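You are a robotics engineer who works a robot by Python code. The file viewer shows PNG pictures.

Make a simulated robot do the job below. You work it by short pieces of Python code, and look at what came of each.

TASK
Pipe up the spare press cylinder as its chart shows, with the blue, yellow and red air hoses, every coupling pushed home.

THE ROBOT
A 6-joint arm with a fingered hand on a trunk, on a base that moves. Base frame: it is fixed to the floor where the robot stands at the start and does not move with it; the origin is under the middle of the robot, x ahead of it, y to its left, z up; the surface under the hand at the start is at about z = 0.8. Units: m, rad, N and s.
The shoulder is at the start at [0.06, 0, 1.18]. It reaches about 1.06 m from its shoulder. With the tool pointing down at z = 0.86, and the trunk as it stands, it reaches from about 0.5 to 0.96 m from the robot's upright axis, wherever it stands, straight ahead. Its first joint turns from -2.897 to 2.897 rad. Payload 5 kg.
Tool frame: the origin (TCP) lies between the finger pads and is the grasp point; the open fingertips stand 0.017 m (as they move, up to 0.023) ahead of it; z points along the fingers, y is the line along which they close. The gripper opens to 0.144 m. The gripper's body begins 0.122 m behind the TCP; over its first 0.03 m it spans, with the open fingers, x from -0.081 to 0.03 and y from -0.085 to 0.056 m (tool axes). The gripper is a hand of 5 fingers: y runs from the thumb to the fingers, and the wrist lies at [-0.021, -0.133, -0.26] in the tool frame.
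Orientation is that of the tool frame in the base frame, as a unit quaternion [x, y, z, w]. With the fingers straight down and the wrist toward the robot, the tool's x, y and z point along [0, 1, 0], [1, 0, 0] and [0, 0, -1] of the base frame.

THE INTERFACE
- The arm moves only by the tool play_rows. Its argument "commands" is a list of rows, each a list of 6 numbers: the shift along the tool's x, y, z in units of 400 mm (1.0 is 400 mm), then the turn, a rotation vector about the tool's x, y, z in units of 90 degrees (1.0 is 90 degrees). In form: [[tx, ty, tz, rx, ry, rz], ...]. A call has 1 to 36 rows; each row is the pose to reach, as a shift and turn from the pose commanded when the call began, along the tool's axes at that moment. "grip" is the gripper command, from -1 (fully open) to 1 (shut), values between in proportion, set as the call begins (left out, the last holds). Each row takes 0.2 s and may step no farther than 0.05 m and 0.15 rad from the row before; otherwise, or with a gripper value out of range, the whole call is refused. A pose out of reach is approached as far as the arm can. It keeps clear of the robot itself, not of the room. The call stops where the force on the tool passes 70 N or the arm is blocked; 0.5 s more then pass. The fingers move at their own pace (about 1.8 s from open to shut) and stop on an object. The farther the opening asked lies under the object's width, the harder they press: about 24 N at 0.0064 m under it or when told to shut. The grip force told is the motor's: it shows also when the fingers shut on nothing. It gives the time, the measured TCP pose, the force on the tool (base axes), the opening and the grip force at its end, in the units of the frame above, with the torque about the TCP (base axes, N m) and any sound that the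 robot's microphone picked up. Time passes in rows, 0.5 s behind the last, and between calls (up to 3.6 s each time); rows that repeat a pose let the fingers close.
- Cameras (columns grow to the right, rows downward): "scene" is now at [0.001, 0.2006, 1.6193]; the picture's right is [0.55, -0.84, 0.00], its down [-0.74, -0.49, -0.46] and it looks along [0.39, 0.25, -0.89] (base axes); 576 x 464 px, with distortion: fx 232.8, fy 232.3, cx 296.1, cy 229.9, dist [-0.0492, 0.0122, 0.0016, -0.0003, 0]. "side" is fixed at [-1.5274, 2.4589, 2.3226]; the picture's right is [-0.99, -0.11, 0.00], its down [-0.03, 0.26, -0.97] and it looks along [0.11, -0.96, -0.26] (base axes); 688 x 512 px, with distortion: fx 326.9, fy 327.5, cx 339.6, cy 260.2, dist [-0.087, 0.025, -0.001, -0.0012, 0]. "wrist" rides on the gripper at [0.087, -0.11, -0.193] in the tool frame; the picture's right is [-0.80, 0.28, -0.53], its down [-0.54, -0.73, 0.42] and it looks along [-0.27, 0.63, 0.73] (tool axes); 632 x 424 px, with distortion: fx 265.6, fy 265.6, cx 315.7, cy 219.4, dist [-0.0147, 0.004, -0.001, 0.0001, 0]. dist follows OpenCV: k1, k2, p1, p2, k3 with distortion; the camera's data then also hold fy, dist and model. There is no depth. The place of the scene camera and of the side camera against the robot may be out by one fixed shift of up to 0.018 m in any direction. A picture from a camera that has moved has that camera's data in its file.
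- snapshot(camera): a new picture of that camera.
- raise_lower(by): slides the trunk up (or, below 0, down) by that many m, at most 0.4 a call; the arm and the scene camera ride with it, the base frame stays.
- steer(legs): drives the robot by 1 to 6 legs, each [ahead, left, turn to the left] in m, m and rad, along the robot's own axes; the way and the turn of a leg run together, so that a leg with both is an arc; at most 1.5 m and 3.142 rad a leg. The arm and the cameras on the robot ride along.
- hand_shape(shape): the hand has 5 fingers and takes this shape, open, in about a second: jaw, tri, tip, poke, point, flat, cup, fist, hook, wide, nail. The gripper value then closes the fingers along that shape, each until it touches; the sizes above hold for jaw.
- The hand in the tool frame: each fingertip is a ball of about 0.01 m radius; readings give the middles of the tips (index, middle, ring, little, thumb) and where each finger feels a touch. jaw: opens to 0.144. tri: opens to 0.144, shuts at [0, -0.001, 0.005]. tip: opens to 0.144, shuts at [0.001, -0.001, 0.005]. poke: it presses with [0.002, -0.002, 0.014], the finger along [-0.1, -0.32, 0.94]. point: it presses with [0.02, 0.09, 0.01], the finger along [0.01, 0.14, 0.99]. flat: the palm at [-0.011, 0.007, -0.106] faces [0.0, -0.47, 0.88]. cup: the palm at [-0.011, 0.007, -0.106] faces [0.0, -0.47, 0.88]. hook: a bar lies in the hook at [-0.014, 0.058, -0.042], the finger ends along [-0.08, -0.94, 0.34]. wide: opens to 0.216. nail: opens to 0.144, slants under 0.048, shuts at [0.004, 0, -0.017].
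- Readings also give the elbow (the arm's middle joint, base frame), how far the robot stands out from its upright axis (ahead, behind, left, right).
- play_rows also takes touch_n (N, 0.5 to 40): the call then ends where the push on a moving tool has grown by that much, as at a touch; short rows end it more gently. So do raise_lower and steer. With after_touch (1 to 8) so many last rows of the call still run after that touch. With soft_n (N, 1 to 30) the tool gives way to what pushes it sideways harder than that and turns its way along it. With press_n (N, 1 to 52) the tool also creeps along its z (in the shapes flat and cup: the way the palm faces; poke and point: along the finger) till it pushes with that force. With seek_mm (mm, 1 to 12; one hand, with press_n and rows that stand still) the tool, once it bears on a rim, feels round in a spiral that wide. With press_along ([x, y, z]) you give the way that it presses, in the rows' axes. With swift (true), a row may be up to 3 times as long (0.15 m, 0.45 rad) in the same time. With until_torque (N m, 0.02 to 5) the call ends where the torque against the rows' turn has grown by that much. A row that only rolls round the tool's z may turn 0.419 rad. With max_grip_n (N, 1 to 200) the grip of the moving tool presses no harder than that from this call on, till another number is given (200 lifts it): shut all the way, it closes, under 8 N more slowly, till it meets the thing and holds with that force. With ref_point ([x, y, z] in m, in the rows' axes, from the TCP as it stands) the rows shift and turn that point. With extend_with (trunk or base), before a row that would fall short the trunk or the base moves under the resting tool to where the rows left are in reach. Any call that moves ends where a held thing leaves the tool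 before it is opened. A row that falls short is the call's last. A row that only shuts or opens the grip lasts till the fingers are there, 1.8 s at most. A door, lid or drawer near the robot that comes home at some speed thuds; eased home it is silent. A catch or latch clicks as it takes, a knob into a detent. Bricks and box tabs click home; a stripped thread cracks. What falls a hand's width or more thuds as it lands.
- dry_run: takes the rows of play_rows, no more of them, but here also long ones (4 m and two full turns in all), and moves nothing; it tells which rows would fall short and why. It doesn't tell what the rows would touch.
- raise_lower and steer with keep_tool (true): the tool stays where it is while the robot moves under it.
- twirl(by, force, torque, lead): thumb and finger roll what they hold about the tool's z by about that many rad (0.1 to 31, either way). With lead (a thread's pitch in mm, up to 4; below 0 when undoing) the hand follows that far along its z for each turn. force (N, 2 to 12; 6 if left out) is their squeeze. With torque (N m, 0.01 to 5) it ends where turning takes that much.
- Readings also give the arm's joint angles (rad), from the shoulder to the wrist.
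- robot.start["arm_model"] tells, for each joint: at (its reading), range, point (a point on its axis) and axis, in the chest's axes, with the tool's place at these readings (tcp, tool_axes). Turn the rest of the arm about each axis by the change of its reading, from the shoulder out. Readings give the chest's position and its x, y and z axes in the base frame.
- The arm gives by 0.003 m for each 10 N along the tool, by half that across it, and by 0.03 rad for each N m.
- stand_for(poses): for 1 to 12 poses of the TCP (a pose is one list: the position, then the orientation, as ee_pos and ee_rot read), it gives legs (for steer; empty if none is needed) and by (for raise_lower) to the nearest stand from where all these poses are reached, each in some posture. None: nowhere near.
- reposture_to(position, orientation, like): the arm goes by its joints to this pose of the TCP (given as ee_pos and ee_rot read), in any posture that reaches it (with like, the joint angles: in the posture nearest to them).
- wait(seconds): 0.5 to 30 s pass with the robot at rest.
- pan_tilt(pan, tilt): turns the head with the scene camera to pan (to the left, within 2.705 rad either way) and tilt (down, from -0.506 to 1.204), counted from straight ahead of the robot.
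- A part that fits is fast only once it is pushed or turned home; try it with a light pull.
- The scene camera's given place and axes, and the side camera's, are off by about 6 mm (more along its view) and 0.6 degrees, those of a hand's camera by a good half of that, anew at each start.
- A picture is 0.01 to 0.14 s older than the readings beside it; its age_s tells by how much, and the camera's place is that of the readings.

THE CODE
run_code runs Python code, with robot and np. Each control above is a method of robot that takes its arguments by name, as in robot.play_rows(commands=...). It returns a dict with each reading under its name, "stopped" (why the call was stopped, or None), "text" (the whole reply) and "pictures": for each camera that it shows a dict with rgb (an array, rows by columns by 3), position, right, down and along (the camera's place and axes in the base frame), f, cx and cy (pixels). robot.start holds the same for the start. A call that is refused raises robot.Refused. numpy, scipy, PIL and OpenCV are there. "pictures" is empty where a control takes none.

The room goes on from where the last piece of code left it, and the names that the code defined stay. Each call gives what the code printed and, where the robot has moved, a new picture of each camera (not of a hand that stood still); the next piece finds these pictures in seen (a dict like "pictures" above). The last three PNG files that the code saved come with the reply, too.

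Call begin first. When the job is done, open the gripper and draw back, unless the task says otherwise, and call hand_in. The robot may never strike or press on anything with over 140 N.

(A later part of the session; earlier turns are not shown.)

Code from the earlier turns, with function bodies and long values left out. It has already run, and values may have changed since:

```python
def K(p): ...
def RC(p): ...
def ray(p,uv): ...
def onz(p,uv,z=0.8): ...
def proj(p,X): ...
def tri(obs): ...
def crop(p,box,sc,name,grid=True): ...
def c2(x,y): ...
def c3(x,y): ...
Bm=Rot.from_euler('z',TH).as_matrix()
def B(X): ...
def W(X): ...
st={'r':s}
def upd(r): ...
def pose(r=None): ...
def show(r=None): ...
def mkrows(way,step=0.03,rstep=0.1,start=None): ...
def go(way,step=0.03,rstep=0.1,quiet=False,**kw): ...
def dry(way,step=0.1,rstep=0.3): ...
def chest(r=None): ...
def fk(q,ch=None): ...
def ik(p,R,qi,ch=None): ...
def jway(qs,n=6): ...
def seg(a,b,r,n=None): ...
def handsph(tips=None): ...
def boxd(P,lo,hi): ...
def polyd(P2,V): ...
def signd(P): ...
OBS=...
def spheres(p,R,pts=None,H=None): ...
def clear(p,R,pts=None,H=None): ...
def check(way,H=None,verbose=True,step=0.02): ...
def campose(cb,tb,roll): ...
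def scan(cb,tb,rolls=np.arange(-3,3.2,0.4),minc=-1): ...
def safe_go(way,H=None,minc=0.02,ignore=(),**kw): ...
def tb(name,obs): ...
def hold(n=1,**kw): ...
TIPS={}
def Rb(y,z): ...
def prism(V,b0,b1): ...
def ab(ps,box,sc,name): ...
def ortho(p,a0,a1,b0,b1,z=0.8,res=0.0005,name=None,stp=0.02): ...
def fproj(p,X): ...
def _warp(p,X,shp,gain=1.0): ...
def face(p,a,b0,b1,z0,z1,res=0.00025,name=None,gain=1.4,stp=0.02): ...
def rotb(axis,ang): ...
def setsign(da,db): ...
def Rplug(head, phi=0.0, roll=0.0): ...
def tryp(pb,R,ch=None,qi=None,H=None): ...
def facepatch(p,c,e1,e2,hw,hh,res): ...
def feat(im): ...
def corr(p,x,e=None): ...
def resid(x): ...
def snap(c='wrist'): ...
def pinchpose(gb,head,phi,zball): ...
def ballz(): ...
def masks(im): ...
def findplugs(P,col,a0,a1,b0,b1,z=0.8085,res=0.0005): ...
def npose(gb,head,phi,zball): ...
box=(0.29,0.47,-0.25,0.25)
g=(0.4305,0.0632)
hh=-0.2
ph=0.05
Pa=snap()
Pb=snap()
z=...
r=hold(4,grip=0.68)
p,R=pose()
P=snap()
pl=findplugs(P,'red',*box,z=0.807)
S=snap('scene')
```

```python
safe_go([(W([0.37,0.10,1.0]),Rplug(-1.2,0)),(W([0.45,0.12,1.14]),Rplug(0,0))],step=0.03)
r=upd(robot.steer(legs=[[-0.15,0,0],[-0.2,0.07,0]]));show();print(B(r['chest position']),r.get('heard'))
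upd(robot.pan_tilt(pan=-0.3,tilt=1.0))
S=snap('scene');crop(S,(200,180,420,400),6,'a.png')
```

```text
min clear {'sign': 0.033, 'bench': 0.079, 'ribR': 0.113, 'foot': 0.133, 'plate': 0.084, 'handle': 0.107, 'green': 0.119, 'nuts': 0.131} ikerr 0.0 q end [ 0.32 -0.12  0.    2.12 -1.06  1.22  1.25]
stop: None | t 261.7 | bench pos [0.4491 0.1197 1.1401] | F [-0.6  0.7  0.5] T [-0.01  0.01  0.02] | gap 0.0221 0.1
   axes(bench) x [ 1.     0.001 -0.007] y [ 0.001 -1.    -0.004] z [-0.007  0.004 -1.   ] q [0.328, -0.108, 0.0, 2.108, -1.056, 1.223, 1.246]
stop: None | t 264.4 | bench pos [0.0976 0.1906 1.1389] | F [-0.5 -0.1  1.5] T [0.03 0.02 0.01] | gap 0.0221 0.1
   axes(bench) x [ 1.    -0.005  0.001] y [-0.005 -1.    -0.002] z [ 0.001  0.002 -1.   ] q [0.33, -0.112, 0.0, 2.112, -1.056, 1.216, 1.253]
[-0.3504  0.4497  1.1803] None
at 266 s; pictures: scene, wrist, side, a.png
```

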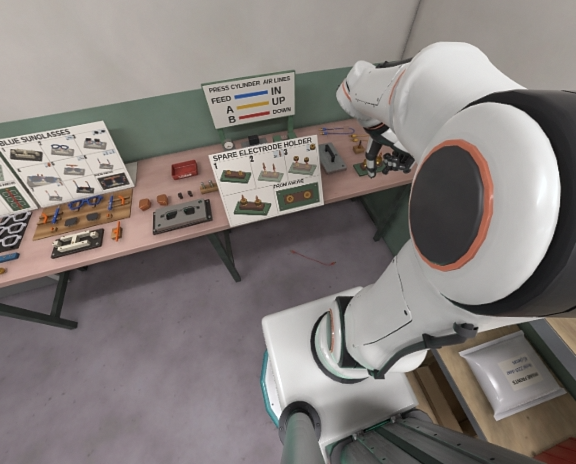

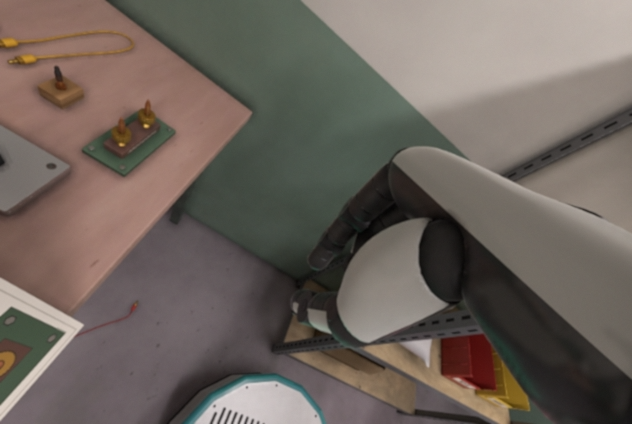

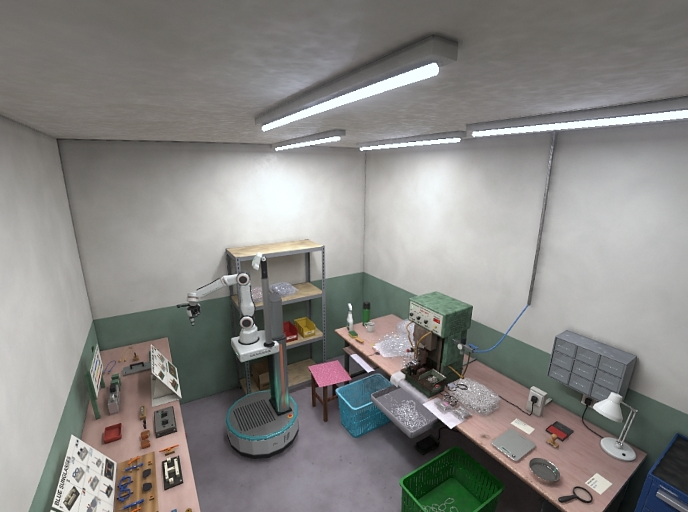

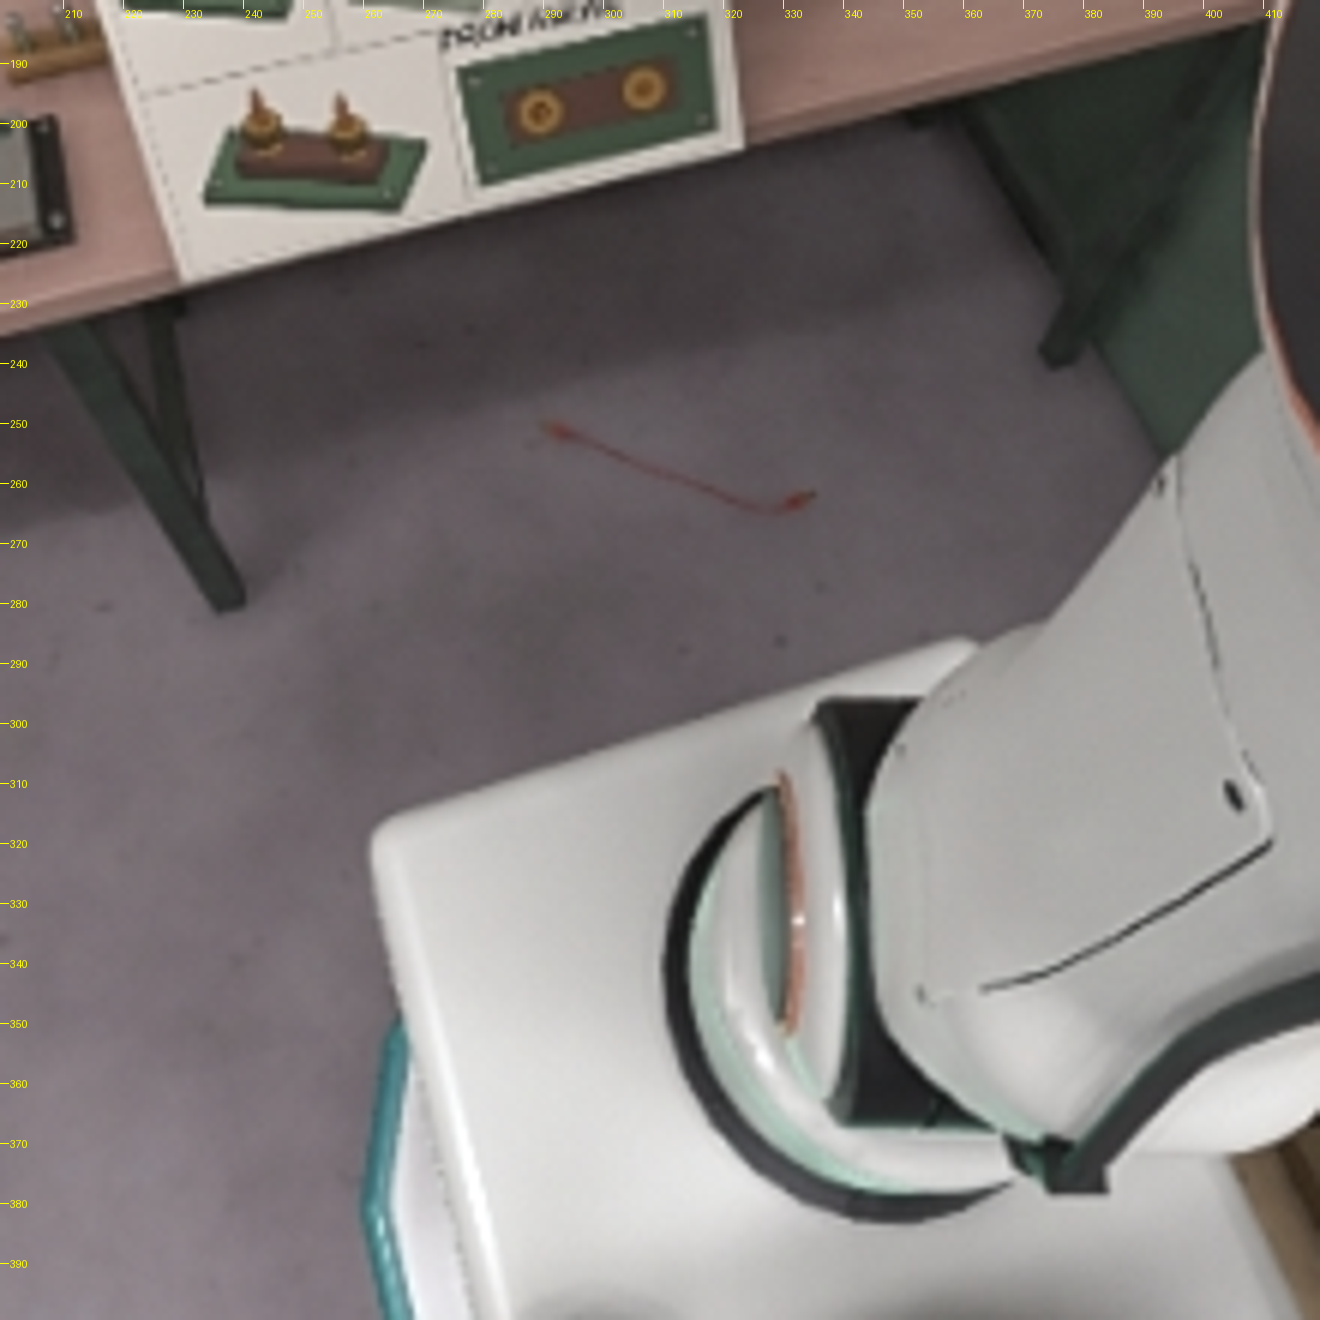

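```python
for n,uv in dict(L=(292.5,251.2),Ltip=(289,250.3),R=(332,262.8),Rtip=(335.5,261.5),legL=(237.5,281),legR=(376,240)).items(): print(n,B(onz(S,uv,0.007)))
print(B(onz(seen['wrist'],(133,309),0.007)),B(onz(seen['wrist'],(137,302),0.007)))
OBS['bench']=lambda P:boxd(P,(0.293,-0.37,0.72),(0.86,3,0.8))
OBS['tlegL']=lambda P:boxd(P,(0.33,0.78,0),(0.85,0.86,0.76))
OBS['tlegR']=lambda P:boxd(P,(0.33,-0.36,0),(0.85,-0.25,0.76))
OBS['floor']=lambda P:P[:,2]
HN=handsph(TIPS['nail',0.6])
for ba,bb in [(-0.35,0.45),(-0.25,0.42),(-0.2,0.40)]:
    ch=(W([ba,bb,0.595]),Bm);print(ba)
    tryp([0.49,0.35,0.0],Rplug(0.9,0),ch,None,HN);tryp([0.30,0.09,0.0],Rplug(-1.4,0),ch,None,HN)
```

```text
L [0.4801 0.3572 0.007 ]
Ltip [0.4959 0.381  0.007 ]
R [0.2955 0.0999 0.007 ]
Rtip [0.2975 0.0703 0.007 ]
legL [0.3662 0.8102 0.007 ]
legR [ 0.3749 -0.3169  0.007 ]
[0.2908 0.112  0.007 ] [0.2947 0.0832 0.007 ]
-0.35
[0.49 0.35 0.  ] e 0.0 [ 0.05  1.65  0.    0.73  2.21 -0.48 -1.48] {'floor': 0.005, 'bench': 0.212, 'foot': 0.26, 'tlegL': 0.265}
[0.3  0.09 0.  ] e 0.06 [ 0.41  1.87  0.    0.21 -0.9   1.79  2.08] {'floor': 0.005, 'tlegR': 0.245, 'bench': 0.267, 'foot': 0.321}
-0.25
[0.49 0.35 0.  ] e 0.0 [ 0.    1.4   0.    1.31  1.43 -0.46 -0.62] {'floor': 0.005, 'bench': 0.088, 'foot': 0.127, 'sign': 0.134}
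[0.3  0.09 0.  ] e 0.0 [ 0.43  1.73  0.    0.55 -0.88  1.71  2.17] {'floor': 0.005, 'bench': 0.205, 'tlegR': 0.245, 'foot': 0.252}
-0.2
[0.49 0.35 0.  ] e 0.0 [-0.04  1.33  0.    1.51  1.23 -0.53 -0.32] {'floor': 0.005, 'bench': 0.037, 'foot': 0.085, 'sign': 0.093}
[0.3  0.09 0.  ] e 0.0 [ 0.44  1.53  0.    1.   -0.78  1.42  2.37] {'floor': 0.005, 'bench': 0.11, 'foot': 0.16, 'sign': 0.169}
at 266 s; pictures: none, as the robot has not moved
```

```python
p,R=pose()
safe_go([(p+W([-0.03,-0.03,0]),R)])
upd(robot.hand_shape(shape='nail'));hold(4,grip=0.67)
p,R=pose();q=st['r']['joint angles']
print(min(min(clear(p-[0,0,d],R,fk(q)[2]-[0,0,d]).values()) for d in np.linspace(0,0.585,20)))
r=upd(robot.raise_lower(by=-0.3));r=upd(robot.raise_lower(by=-0.28));show();print(r['chest position'],r['trunk travel left (down, up)'])
safe_go([(W([0.12,0.14,0.33]),Rplug(-0.7,0)),(W([0.14,0.13,0.13]),Rplug(-1.45,0))],step=0.03)
```

```text
min clear {} ikerr 0.0 q end [ 0.42 -0.17  0.    2.17 -1.03  1.15  1.2 ]
stop: None | t 266.5 | bench pos [0.066  0.1601 1.1402] | F [-1.1 -0.8  0.1] T [-0.02  0.03 -0.01] | gap 0.0221 0.1
   axes(bench) x [ 1.    -0.005  0.001] y [-0.005 -1.    -0.004] z [ 0.001  0.004 -1.   ] q [0.436, -0.161, 0.0, 2.159, -1.025, 1.141, 1.187]
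0.08685663966625634
stop: None | t 278.5 | bench pos [0.0659 0.16   0.5617] | F [ 0.2  0.6 -0.3] T [-0.01 -0.    0.01] | gap 0.0252 0.1
   axes(bench) x [ 1.    -0.005 -0.001] y [-0.005 -1.    -0.003] z [-0.001  0.003 -1.   ] q [0.435, -0.159, 0.0, 2.159, -1.028, 1.141, 1.19]
[-0.5537, 0.1434, 0.6008] [-0.009, 0.581]
min clear {'sign': 0.094, 'bench': 0.079, 'ribR': 0.121, 'foot': 0.091, 'floor': 0.135} ikerr 0.0 q end [ 0.46  1.2   0.    1.28 -0.79  1.47  2.35]
stop: None | t 282.2 | bench pos [0.1405 0.1307 0.1268] | F [-0.2 -1.1  0. ] T [ 0.01  0.01 -0.02] | gap 0.0252 0.1
   axes(bench) x [ 0.121 -0.993 -0.003] y [-0.993 -0.121 -0.001] z [ 0.001  0.003 -1.   ] q [0.464, 1.213, 0.0, 1.264, -0.784, 1.475, 2.342]
at 282 s; pictures: scene, wrist, side
```

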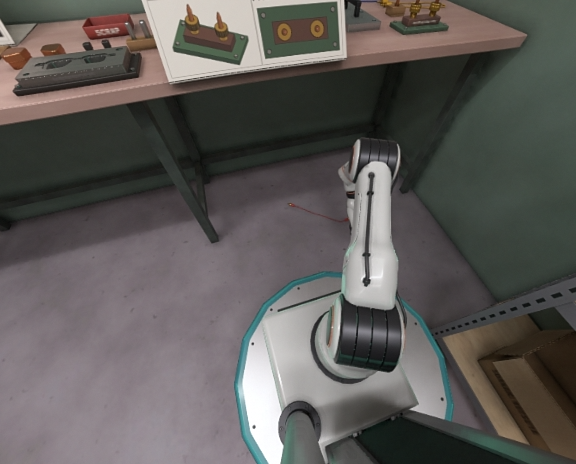

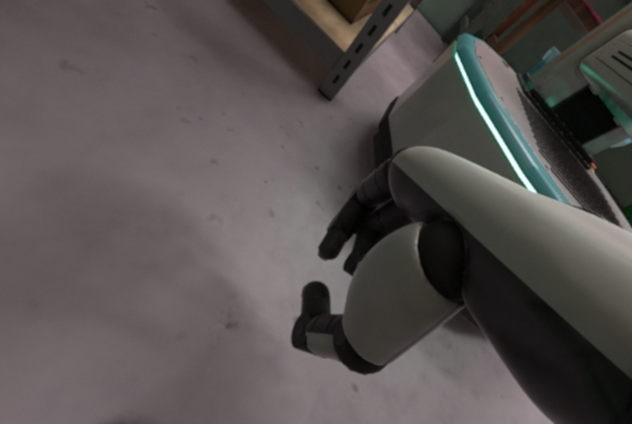

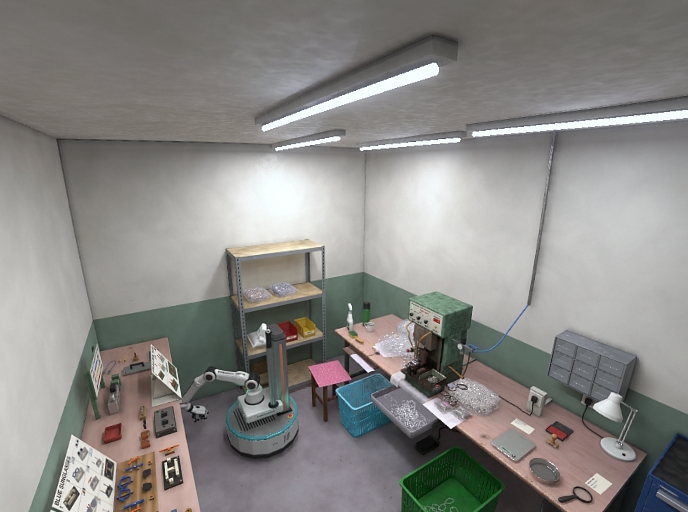

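```python
p,R=pose();q=st['r']['joint angles'];d=W([0.12,-0.03,0])
print({k:round(v,3) for k,v in clear(p+d,R,fk(q)[2]+d).items() if v<0.2})
r=upd(robot.steer(legs=[[0.12,-0.03,0]]));show();print(B(r['chest position']))
safe_go([npose((0.29,0.145),-1.47,0,0.06)],step=0.02)
P=snap();pl=findplugs(P,'red',0.2,0.4,0.0,0.2,z=0.007);print(pl)
ortho(P,0.24,0.36,0.04,0.2,0.007,0.00015,'a.png',0.01)
```

```text
{'sign': 0.097, 'bench': 0.055, 'ribR': 0.118, 'foot': 0.092, 'floor': 0.132}
stop: None | t 283.5 | bench pos [0.259  0.1014 0.1288] | F [-0.2 -0.7 -0.1] T [ 0.    0.   -0.01] | gap 0.0252 0.1
   axes(bench) x [ 0.124 -0.992 -0.005] y [-0.992 -0.124 -0.002] z [ 0.001  0.005 -1.   ] q [0.464, 1.211, 0.0, 1.267, -0.784, 1.475, 2.342]
[-0.2323  0.4198  0.6017]
min clear {'sign': 0.1, 'bench': 0.061, 'ribR': 0.12, 'foot': 0.095, 'floor': 0.048} ikerr 0.0 q end [ 0.38  1.45  0.    1.04 -0.73  1.49  2.41]
stop: None | t 285.5 | bench pos [0.2918 0.148  0.0426] | F [ 1.2 -0.2  0.3] T [-0.    0.01 -0.03] | gap 0.0252 0.0
   axes(bench) x [ 0.104 -0.995 -0.001] y [-0.995 -0.104  0.003] z [-0.003  0.001 -1.   ] q [0.377, 1.454, 0.0, 1.025, -0.737, 1.504, 2.4]
[]
at 286 s; pictures: scene, wrist, side, a.png
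```

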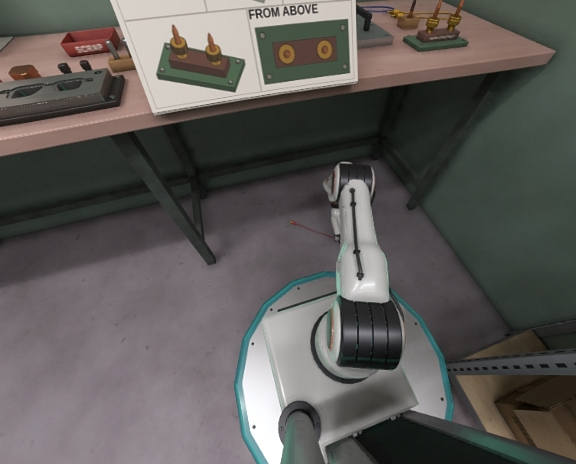

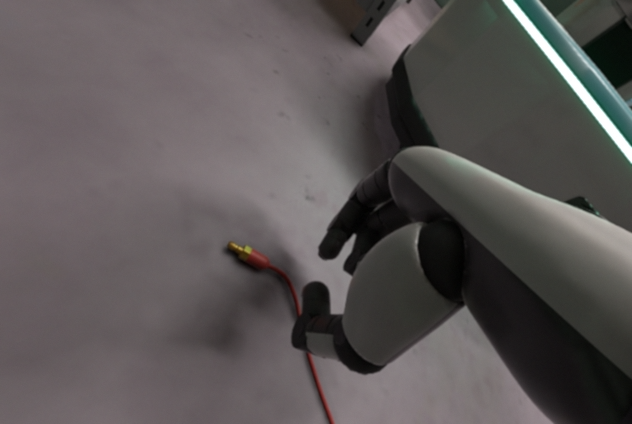

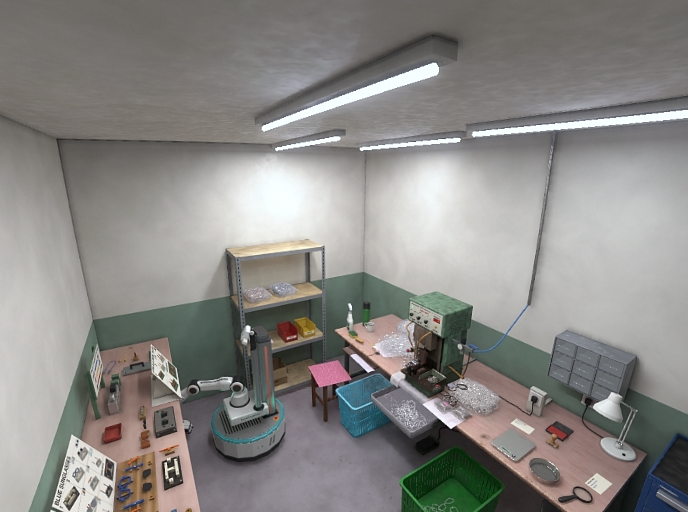

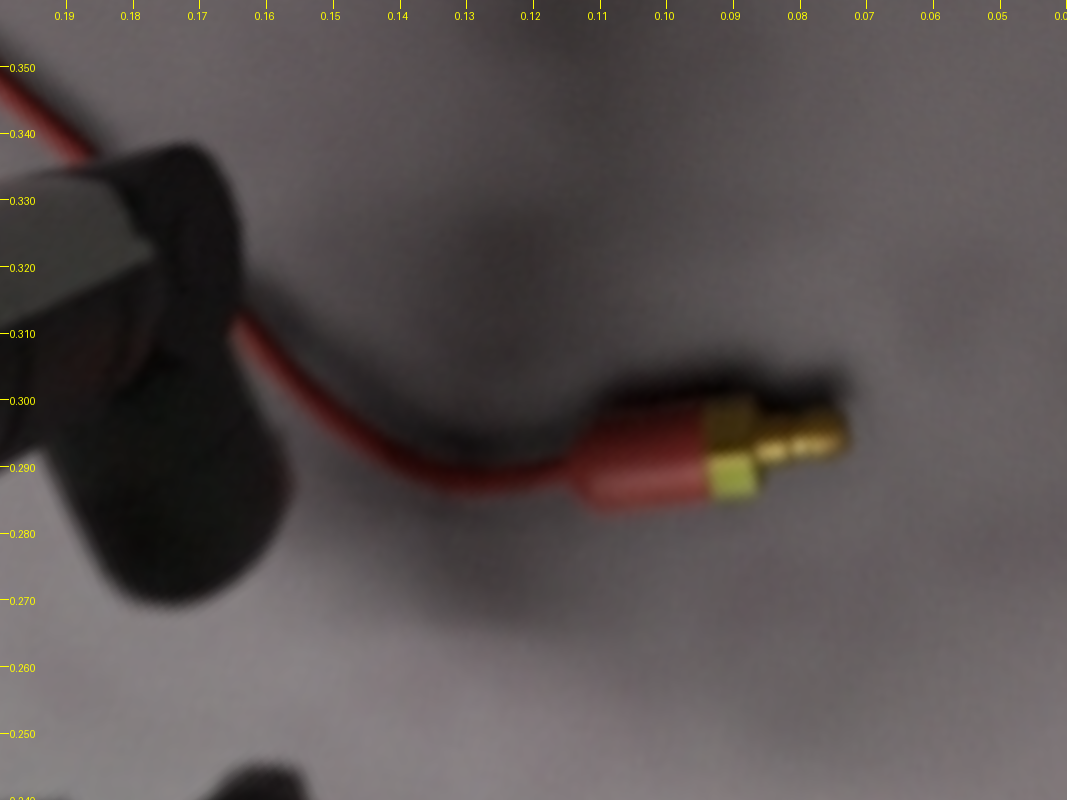

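```python
g=(0.2915,0.102);hd=-1.43
go([npose(g,hd,0,0.04)],step=0.015)
go([npose(g,hd,0,0.017)],step=0.004,touch_n=4);print(ballz(),st['r']['fingertips'])
Pa=snap()
r=hold(10,press_n=3);show();print(ballz(),r['fingertips'],r.get('touch'))
Pb=snap()
r=hold(10,grip=1,max_grip_n=5,press_n=3);show();print(ballz(),r['fingertips'],r.get('touch'))
Pc=snap();ab([Pa,Pb,Pc],(260,220,360,360),5,'a.png')
```

```text
stop: None | t 286.8 | bench pos [0.2895 0.104  0.0229] | F [ 0.8  0.4 -0.3] T [-0.02  0.02  0.01] | gap 0.0252 0.1
   axes(bench) x [ 0.136 -0.991  0.   ] y [-0.991 -0.136  0.   ] z [ 0.  0. -1.] q [0.436, 1.55, 0.0, 0.881, -0.796, 1.534, 2.316]
stop: None | t 288.4 | bench pos [0.2902 0.1056 0.0005] | F [-0.4 -0.5  0.1] T [ 0.   -0.01 -0.06] | gap 0.0252 0.1
   axes(bench) x [ 0.134 -0.991  0.004] y [-0.991 -0.135 -0.002] z [ 0.002 -0.003 -1.   ] q [0.433, 1.621, 0.0, 0.798, -0.801, 1.548, 2.311]
[[0.2683 0.0998 0.0166]
 [0.313  0.1064 0.0183]] [[0.0028, 0.0224, -0.0161], [-0.0116, -0.0059, -0.0678], [-0.0358, -0.0105, -0.0779], [-0.0521, -0.0114, -0.0878], [0.0023, -0.0227, -0.0178]]
stop: None | t 290.5 | bench pos [ 0.2897  0.1057 -0.0058] | F [-1.1  1.1  4.5] T [-0.04  0.07 -0.03] | gap 0.0244 0.0
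   axes(bench) x [ 0.143 -0.99   0.003] y [-0.99  -0.143  0.003] z [-0.002 -0.004 -1.   ] q [0.431, 1.644, 0.0, 0.773, -0.806, 1.552, 2.306]
[[0.268  0.0994 0.0118]
 [0.3125 0.1067 0.0119]] [[0.0032, 0.0224, -0.0175], [-0.0116, -0.0059, -0.0678], [-0.0358, -0.0105, -0.0779], [-0.0521, -0.0114, -0.0878], [0.0023, -0.0227, -0.0178]] [[0.0089, 0.0169, -0.0062], None, None, None, None]
stop: None | t 293.3 | bench pos [ 0.2907  0.1075 -0.0071] | F [-0.3  0.7  2.9] T [-0.05  0.04 -0.01] | gap 0.0087 4.7
   axes(bench) x [ 0.143 -0.99   0.003] y [-0.99  -0.143  0.003] z [-0.002 -0.004 -1.   ] q [0.431, 1.646, 0.0, 0.771, -0.806, 1.552, 2.306]
[[0.2774 0.1002 0.009 ]
 [0.307  0.1075 0.0103]] [[0.0053, 0.0142, -0.016], [-0.0118, -0.0036, -0.0808], [-0.0348, -0.007, -0.0907], [-0.0518, -0.0079, -0.0983], [0.0024, -0.0161, -0.0174]] [[0.0063, 0.0059, -0.0113], None, None, None, [0.0032, -0.0074, -0.0148]]
at 293 s; pictures: scene, wrist, side, a.png
```

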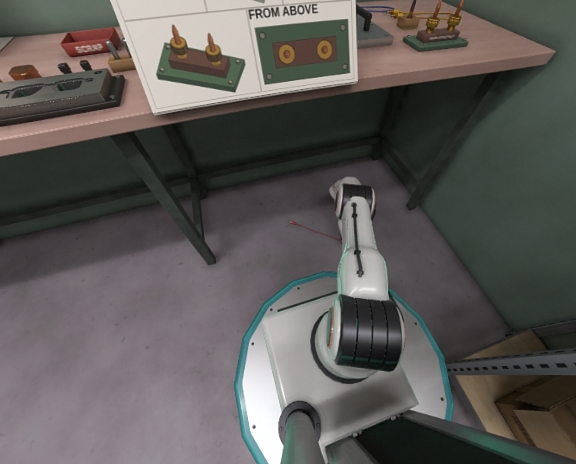

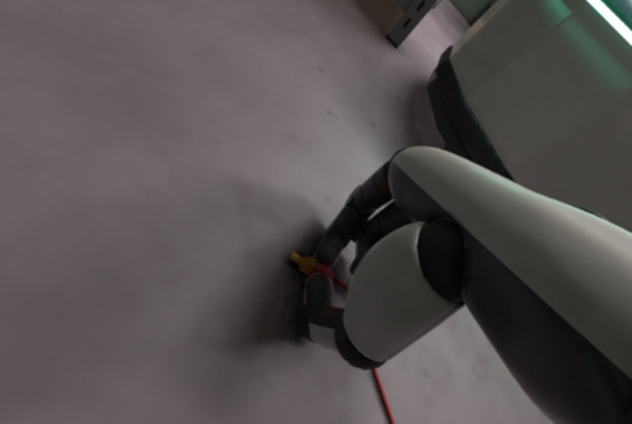

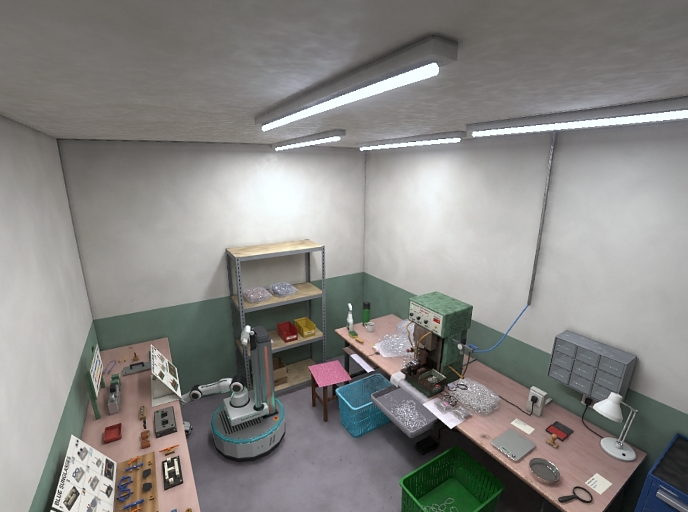

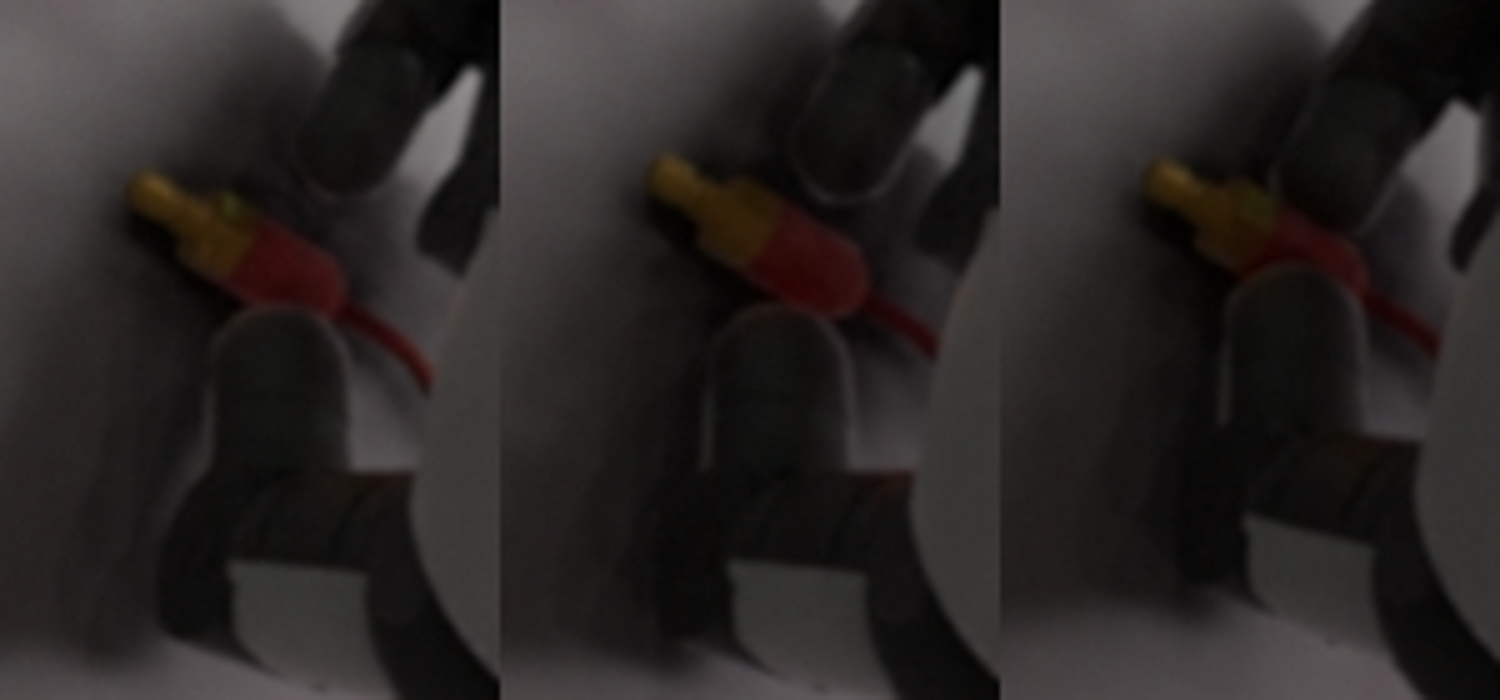

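```python
p,R=pose()
r=go([(p+W([0,0,0.04]),R)],step=0.008);print(r['fingertips'],r.get('touch'),r.get('heard'))
Pa=snap()
r=upd(robot.wait(seconds=3));show();print(r['fingertips'],r.get('touch'))
Pb=snap();ab([Pc,Pa,Pb],(260,220,360,360),5,'a.png')
```

```text
stop: None | t 294.8 | bench pos [0.2903 0.1072 0.0341] | F [-0.2 -0.4 -0.4] T [ 0.01  0.   -0.01] | gap 0.0079 4.6
   axes(bench) x [ 0.143 -0.99   0.004] y [-0.99  -0.143 -0.002] z [ 0.002 -0.003 -1.   ] q [0.431, 1.517, 0.0, 0.92, -0.798, 1.525, 2.321]
[[0.005, 0.0137, -0.0167], [-0.0118, -0.0036, -0.0808], [-0.0348, -0.007, -0.0907], [-0.0518, -0.0079, -0.0983], [0.0024, -0.0161, -0.0174]] [[0.0045, 0.0065, -0.0129], None, None, None, [0.003, -0.007, -0.0137]] None
stop: None | t 297.8 | bench pos [0.2902 0.1072 0.034 ] | F [-0.8 -0.1 -0.6] T [-0.01  0.01 -0.02] | gap 0.0079 5.0
   axes(bench) x [ 0.143 -0.99   0.004] y [-0.99  -0.143 -0.002] z [ 0.002 -0.003 -1.   ] q [0.431, 1.517, 0.0, 0.918, -0.798, 1.527, 2.32]
[[0.005, 0.0137, -0.0167], [-0.0118, -0.0036, -0.0808], [-0.0348, -0.007, -0.0907], [-0.0518, -0.0079, -0.0983], [0.0024, -0.0161, -0.0174]] [[0.0034, 0.0058, -0.0139], None, None, None, [0.0029, -0.0077, -0.0141]]
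at 298 s; pictures: scene, wrist, side, a.png
```

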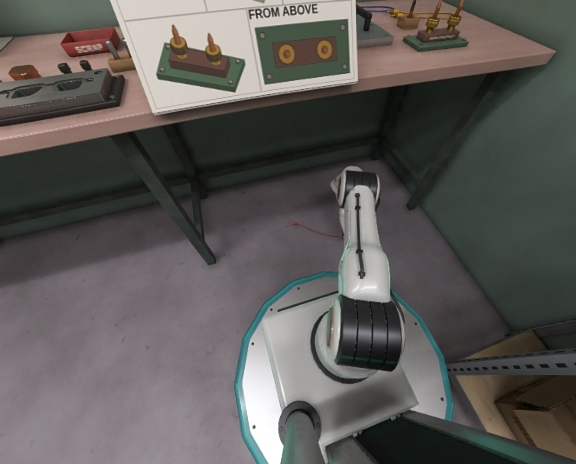

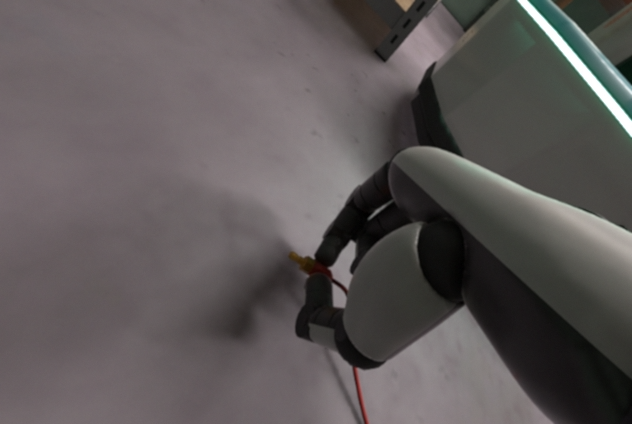

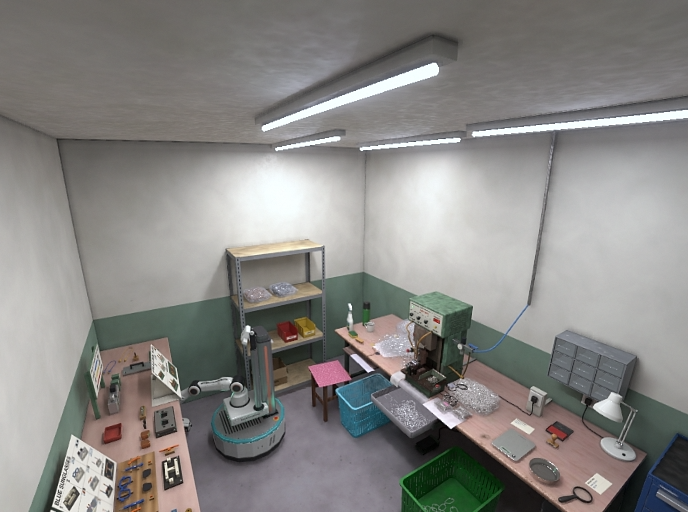

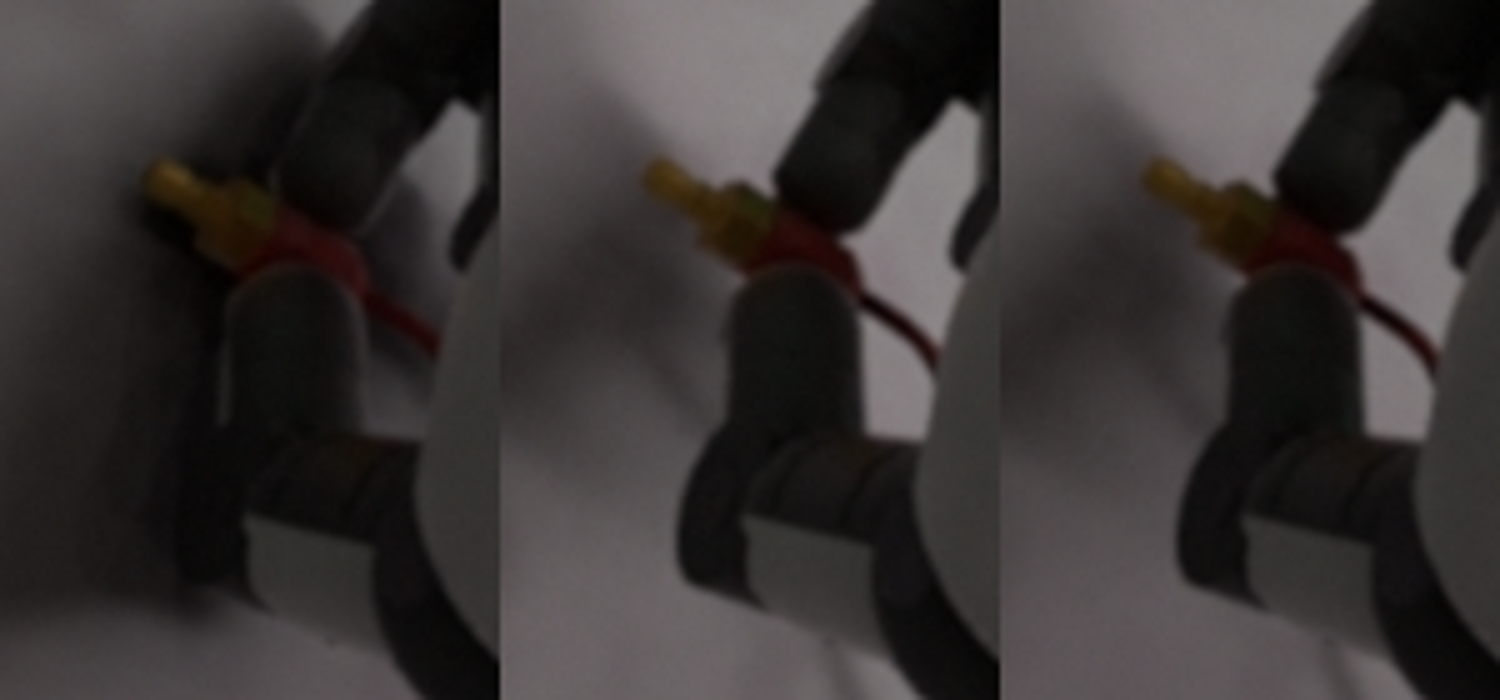

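```python
p,R=pose();go([(p+W([0,0,-0.025]),R)],step=0.008,quiet=True)
ims=[]
for f in (8,12,16):
    r=hold(6,grip=1,max_grip_n=f);print(f,r['stopped'],r['finger_gap'],r['finger_force'],np.array(r['fingertips'])[[0,4]].ravel(),r.get('touch'))
    ims.append(snap())
    t=r.get('touch')
    if not t or t[0] is None or t[4] is None or r['finger_gap']<0.006: break
ab(ims,(260,220,360,320),5,'a.png')
```

```text
8 None 0.0065 8.3 [ 0.0044  0.0133 -0.0157  0.0024 -0.0161 -0.0174] [[0.005, 0.005, -0.0137], None, None, None, [0.0034, -0.0078, -0.0143]]
12 None 0.0064 12.5 [ 0.0047  0.0119 -0.0152  0.0028 -0.0153 -0.0182] [[0.0039, 0.0043, -0.014], None, None, None, [0.0027, -0.0065, -0.0146]]
16 None 0.0054 15.9 [ 0.0047  0.0119 -0.0152  0.0028 -0.0153 -0.0182] [[0.0039, 0.0051, -0.0137], None, None, None, [0.003, -0.0077, -0.0155]]
at 303 s; pictures: scene, wrist, side, a.png
```

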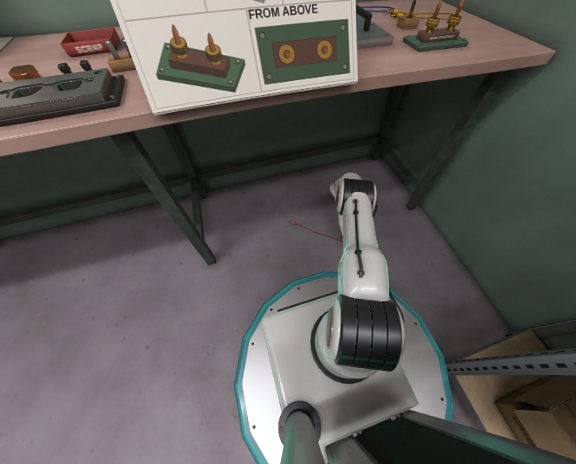

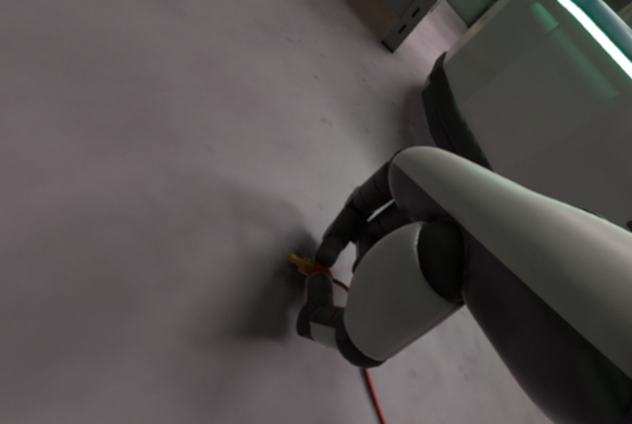

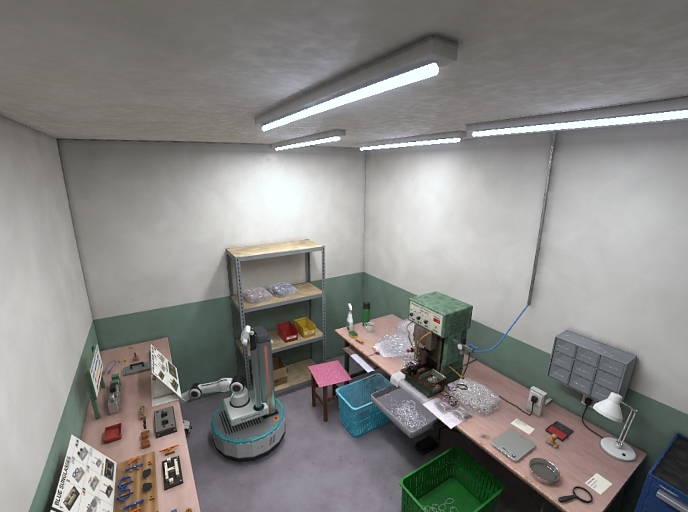

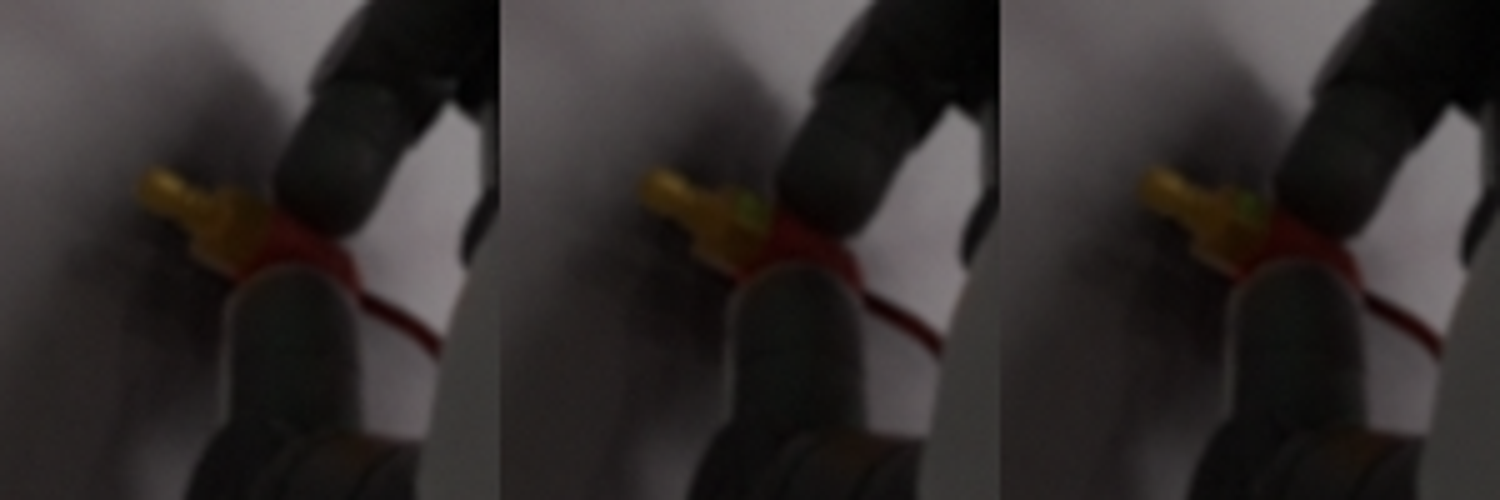

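```python
hold(3,grip=1,max_grip_n=12)
def held():
    r=st['r'];t=r.get('touch');return r['finger_gap']>0.003 and not r['stopped']
def gshow():
    r=st['r'];print('  gap',r['finger_gap'],'touch',r.get('touch'),'heard',r.get('heard'))
safe_go([(W([0.25,0.12,0.10]),Rplug(-1.43,0)),(W([0.20,0.13,0.2]),Rplug(-1.2,0))],step=0.012,rstep=0.05,ignore=('floor',));gshow()
if held():
    r=upd(robot.steer(legs=[[-0.10,0.02,0]]));show();gshow()
if held():
    p,R=pose()
    safe_go([(W([0.10,0.14,0.40]),Rplug(-0.5,0)),(W([0.09,0.14,0.55]),Rplug(0,0))],step=0.014,rstep=0.05);gshow()
Pa=snap();crop(Pa,(250,220,370,340),6,'a.png')
```

```text
min clear {'sign': 0.055, 'bench': 0.028, 'ribR': 0.083, 'foot': 0.048, 'floor': 0.027} ikerr 0.0 q end [ 0.42  0.88  0.    1.74 -0.86  1.25  2.38]
stop: None | t 307.8 | bench pos [0.2006 0.1309 0.2004] | F [-0.1 -0.3 -0.3] T [-0.02  0.01  0.  ] | gap 0.0051 11.8
   axes(bench) x [ 0.36  -0.933 -0.007] y [-0.933 -0.36  -0.002] z [-0.     0.007 -1.   ] q [0.428, 0.88, 0.0, 1.735, -0.859, 1.258, 2.365]
  gap 0.0051 touch [[0.0031, 0.0055, -0.0142], None, None, None, [0.0038, -0.0069, -0.014]] heard None
stop: None | t 309.1 | bench pos [0.1014 0.1502 0.2009] | F [-0.3 -0.6  0. ] T [0.   0.02 0.03] | gap 0.0051 11.9
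   axes(bench) x [ 0.36  -0.933 -0.006] y [-0.933 -0.36  -0.   ] z [-0.002  0.006 -1.   ] q [0.428, 0.88, 0.0, 1.737, -0.859, 1.26, 2.367]
  gap 0.0051 touch [[0.0043, 0.0046, -0.0137], None, None, None, [0.0039, -0.0072, -0.014]] heard None
min clear {'sign': 0.08, 'bench': 0.071, 'ribR': 0.116, 'foot': 0.077} ikerr 0.0 q end [ 0.45 -0.14  0.    2.17 -1.03  1.1   1.22]
stop: None | t 315.4 | bench pos [0.089  0.141  0.5493] | F [ 1.4  0.  -0.3] T [0.   0.   0.02] | gap 0.0051 12.3
   axes(bench) x [ 1.    -0.003  0.002] y [-0.003 -1.     0.001] z [ 0.002 -0.001 -1.   ] q [0.452, -0.133, 0.0, 2.162, -1.033, 1.098, 1.218]
  gap 0.0051 touch [[0.0041, 0.0051, -0.0137], None, None, None, [0.0046, -0.0071, -0.0137]] heard None
at 315 s; pictures: scene, wrist, side, a.png
```

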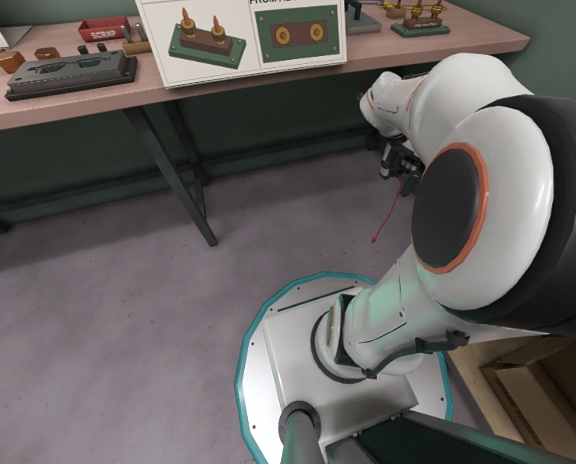

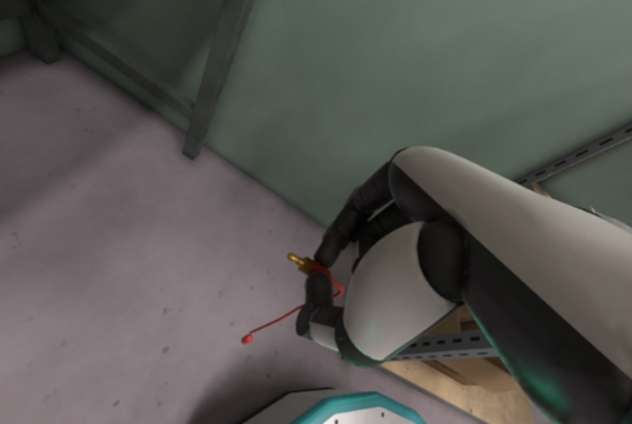

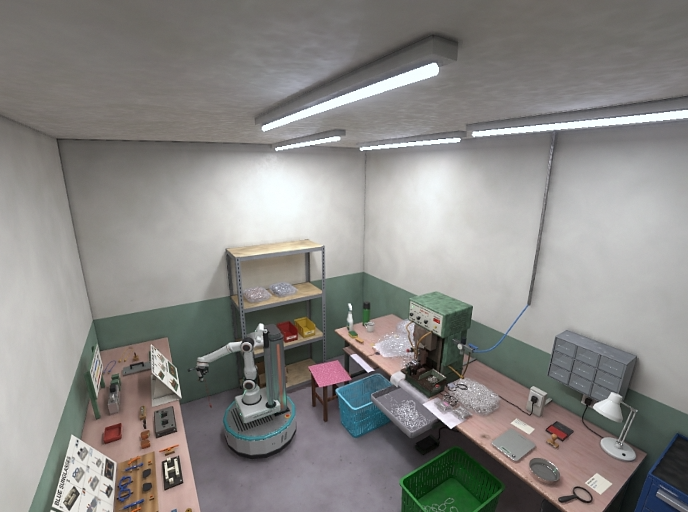

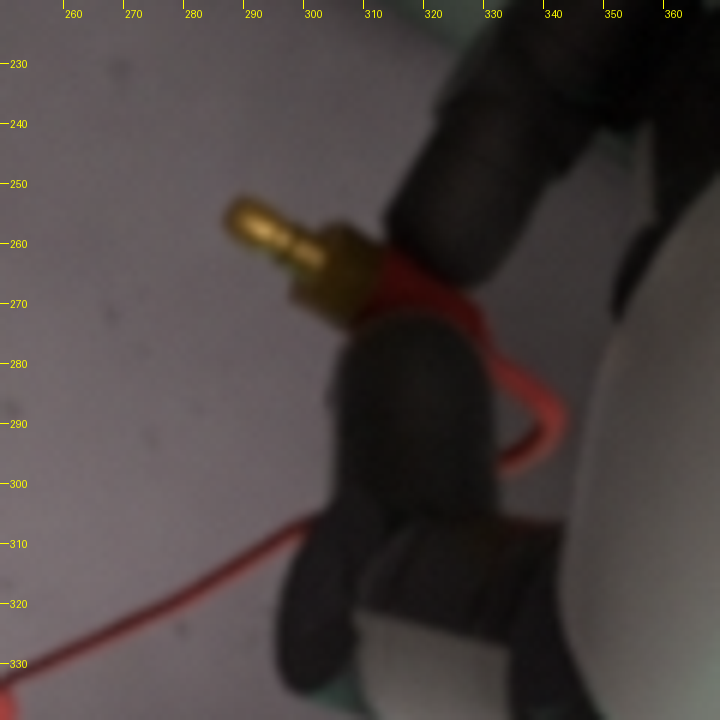

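```python
p,R=pose();q=st['r']['joint angles']
print(min(min(clear(p+[0,0,d],R,fk(q)[2]+[0,0,d]).values()) for d in np.linspace(0,0.58,20)))
r=upd(robot.raise_lower(by=0.29));gshow()
if held(): r=upd(robot.raise_lower(by=0.288));show();gshow();print(r['chest position'],r['trunk travel left (down, up)'])
if held():
    safe_go([(W([0.14,0.16,1.25]),Rplug(0,0))],step=0.012);gshow()
if held():
    cb=B(st['r']['chest position']);print(cb,st['r']['robot x, y, heading'])
    r=upd(robot.steer(legs=[[float(-0.0-cb[0]),float(0.39-cb[1]),0]]));show();gshow();print(B(r['chest position']))
upd(robot.pan_tilt(pan=-0.3,tilt=0.85))
Pa=snap();crop(Pa,(200,220,370,380),6,'a.png')
```

```text
0.06448124676671119
  gap 0.0058 touch [[0.0041, 0.0048, -0.0134], None, None, None, [0.0047, -0.0075, -0.0142]] heard None
stop: None | t 327.2 | bench pos [0.0895 0.1408 1.1263] | F [ 0.1 -0.3 -0.6] T [ 0.03  0.02 -0.01] | gap 0.0058 12.1
   axes(bench) x [ 1.    -0.003  0.002] y [-0.003 -1.     0.001] z [ 0.002 -0.001 -1.   ] q [0.452, -0.131, 0.0, 2.161, -1.033, 1.101, 1.218]
  gap 0.0058 touch [[0.0049, 0.0055, -0.0135], None, None, None, [0.0041, -0.0074, -0.0135]] heard None
[-0.5307, 0.1475, 1.177] [-0.588, 0.002]
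min clear {} ikerr 0.0 q end [ 0.35 -0.1   0.    1.82 -1.07  1.47  0.95]
stop: None | t 330.3 | bench pos [0.1407 0.1617 1.2509] | F [ 0.3  0.6 -0.2] T [-0.03 -0.02  0.03] | gap 0.0058 12.3
   axes(bench) x [1.    0.004 0.001] y [ 0.004 -1.     0.003] z [ 0.001 -0.003 -1.   ] q [0.354, -0.099, 0.0, 1.822, -1.063, 1.461, 0.951]
  gap 0.0058 touch [[0.0046, 0.0049, -0.0141], None, None, None, [0.0044, -0.0075, -0.0135]] heard None
[-0.3302  0.4407  1.177 ] [-0.5313, 0.1439, 0.652]
stop: None | t 332.5 | bench pos [0.4682 0.1155 1.2517] | F [-0.4 -0.5  0.4] T [-0.   -0.05  0.  ] | gap 0.0058 11.6
   axes(bench) x [1.    0.012 0.002] y [ 0.012 -1.     0.001] z [ 0.002 -0.001 -1.   ] q [0.356, -0.101, 0.0, 1.822, -1.061, 1.461, 0.949]
  gap 0.0058 touch [[0.0055, 0.005, -0.0141], None, None, None, [0.0049, -0.0065, -0.0144]] heard None
[-0.0029  0.3929  1.1782]
at 334 s; pictures: scene, wrist, side, a.png
```

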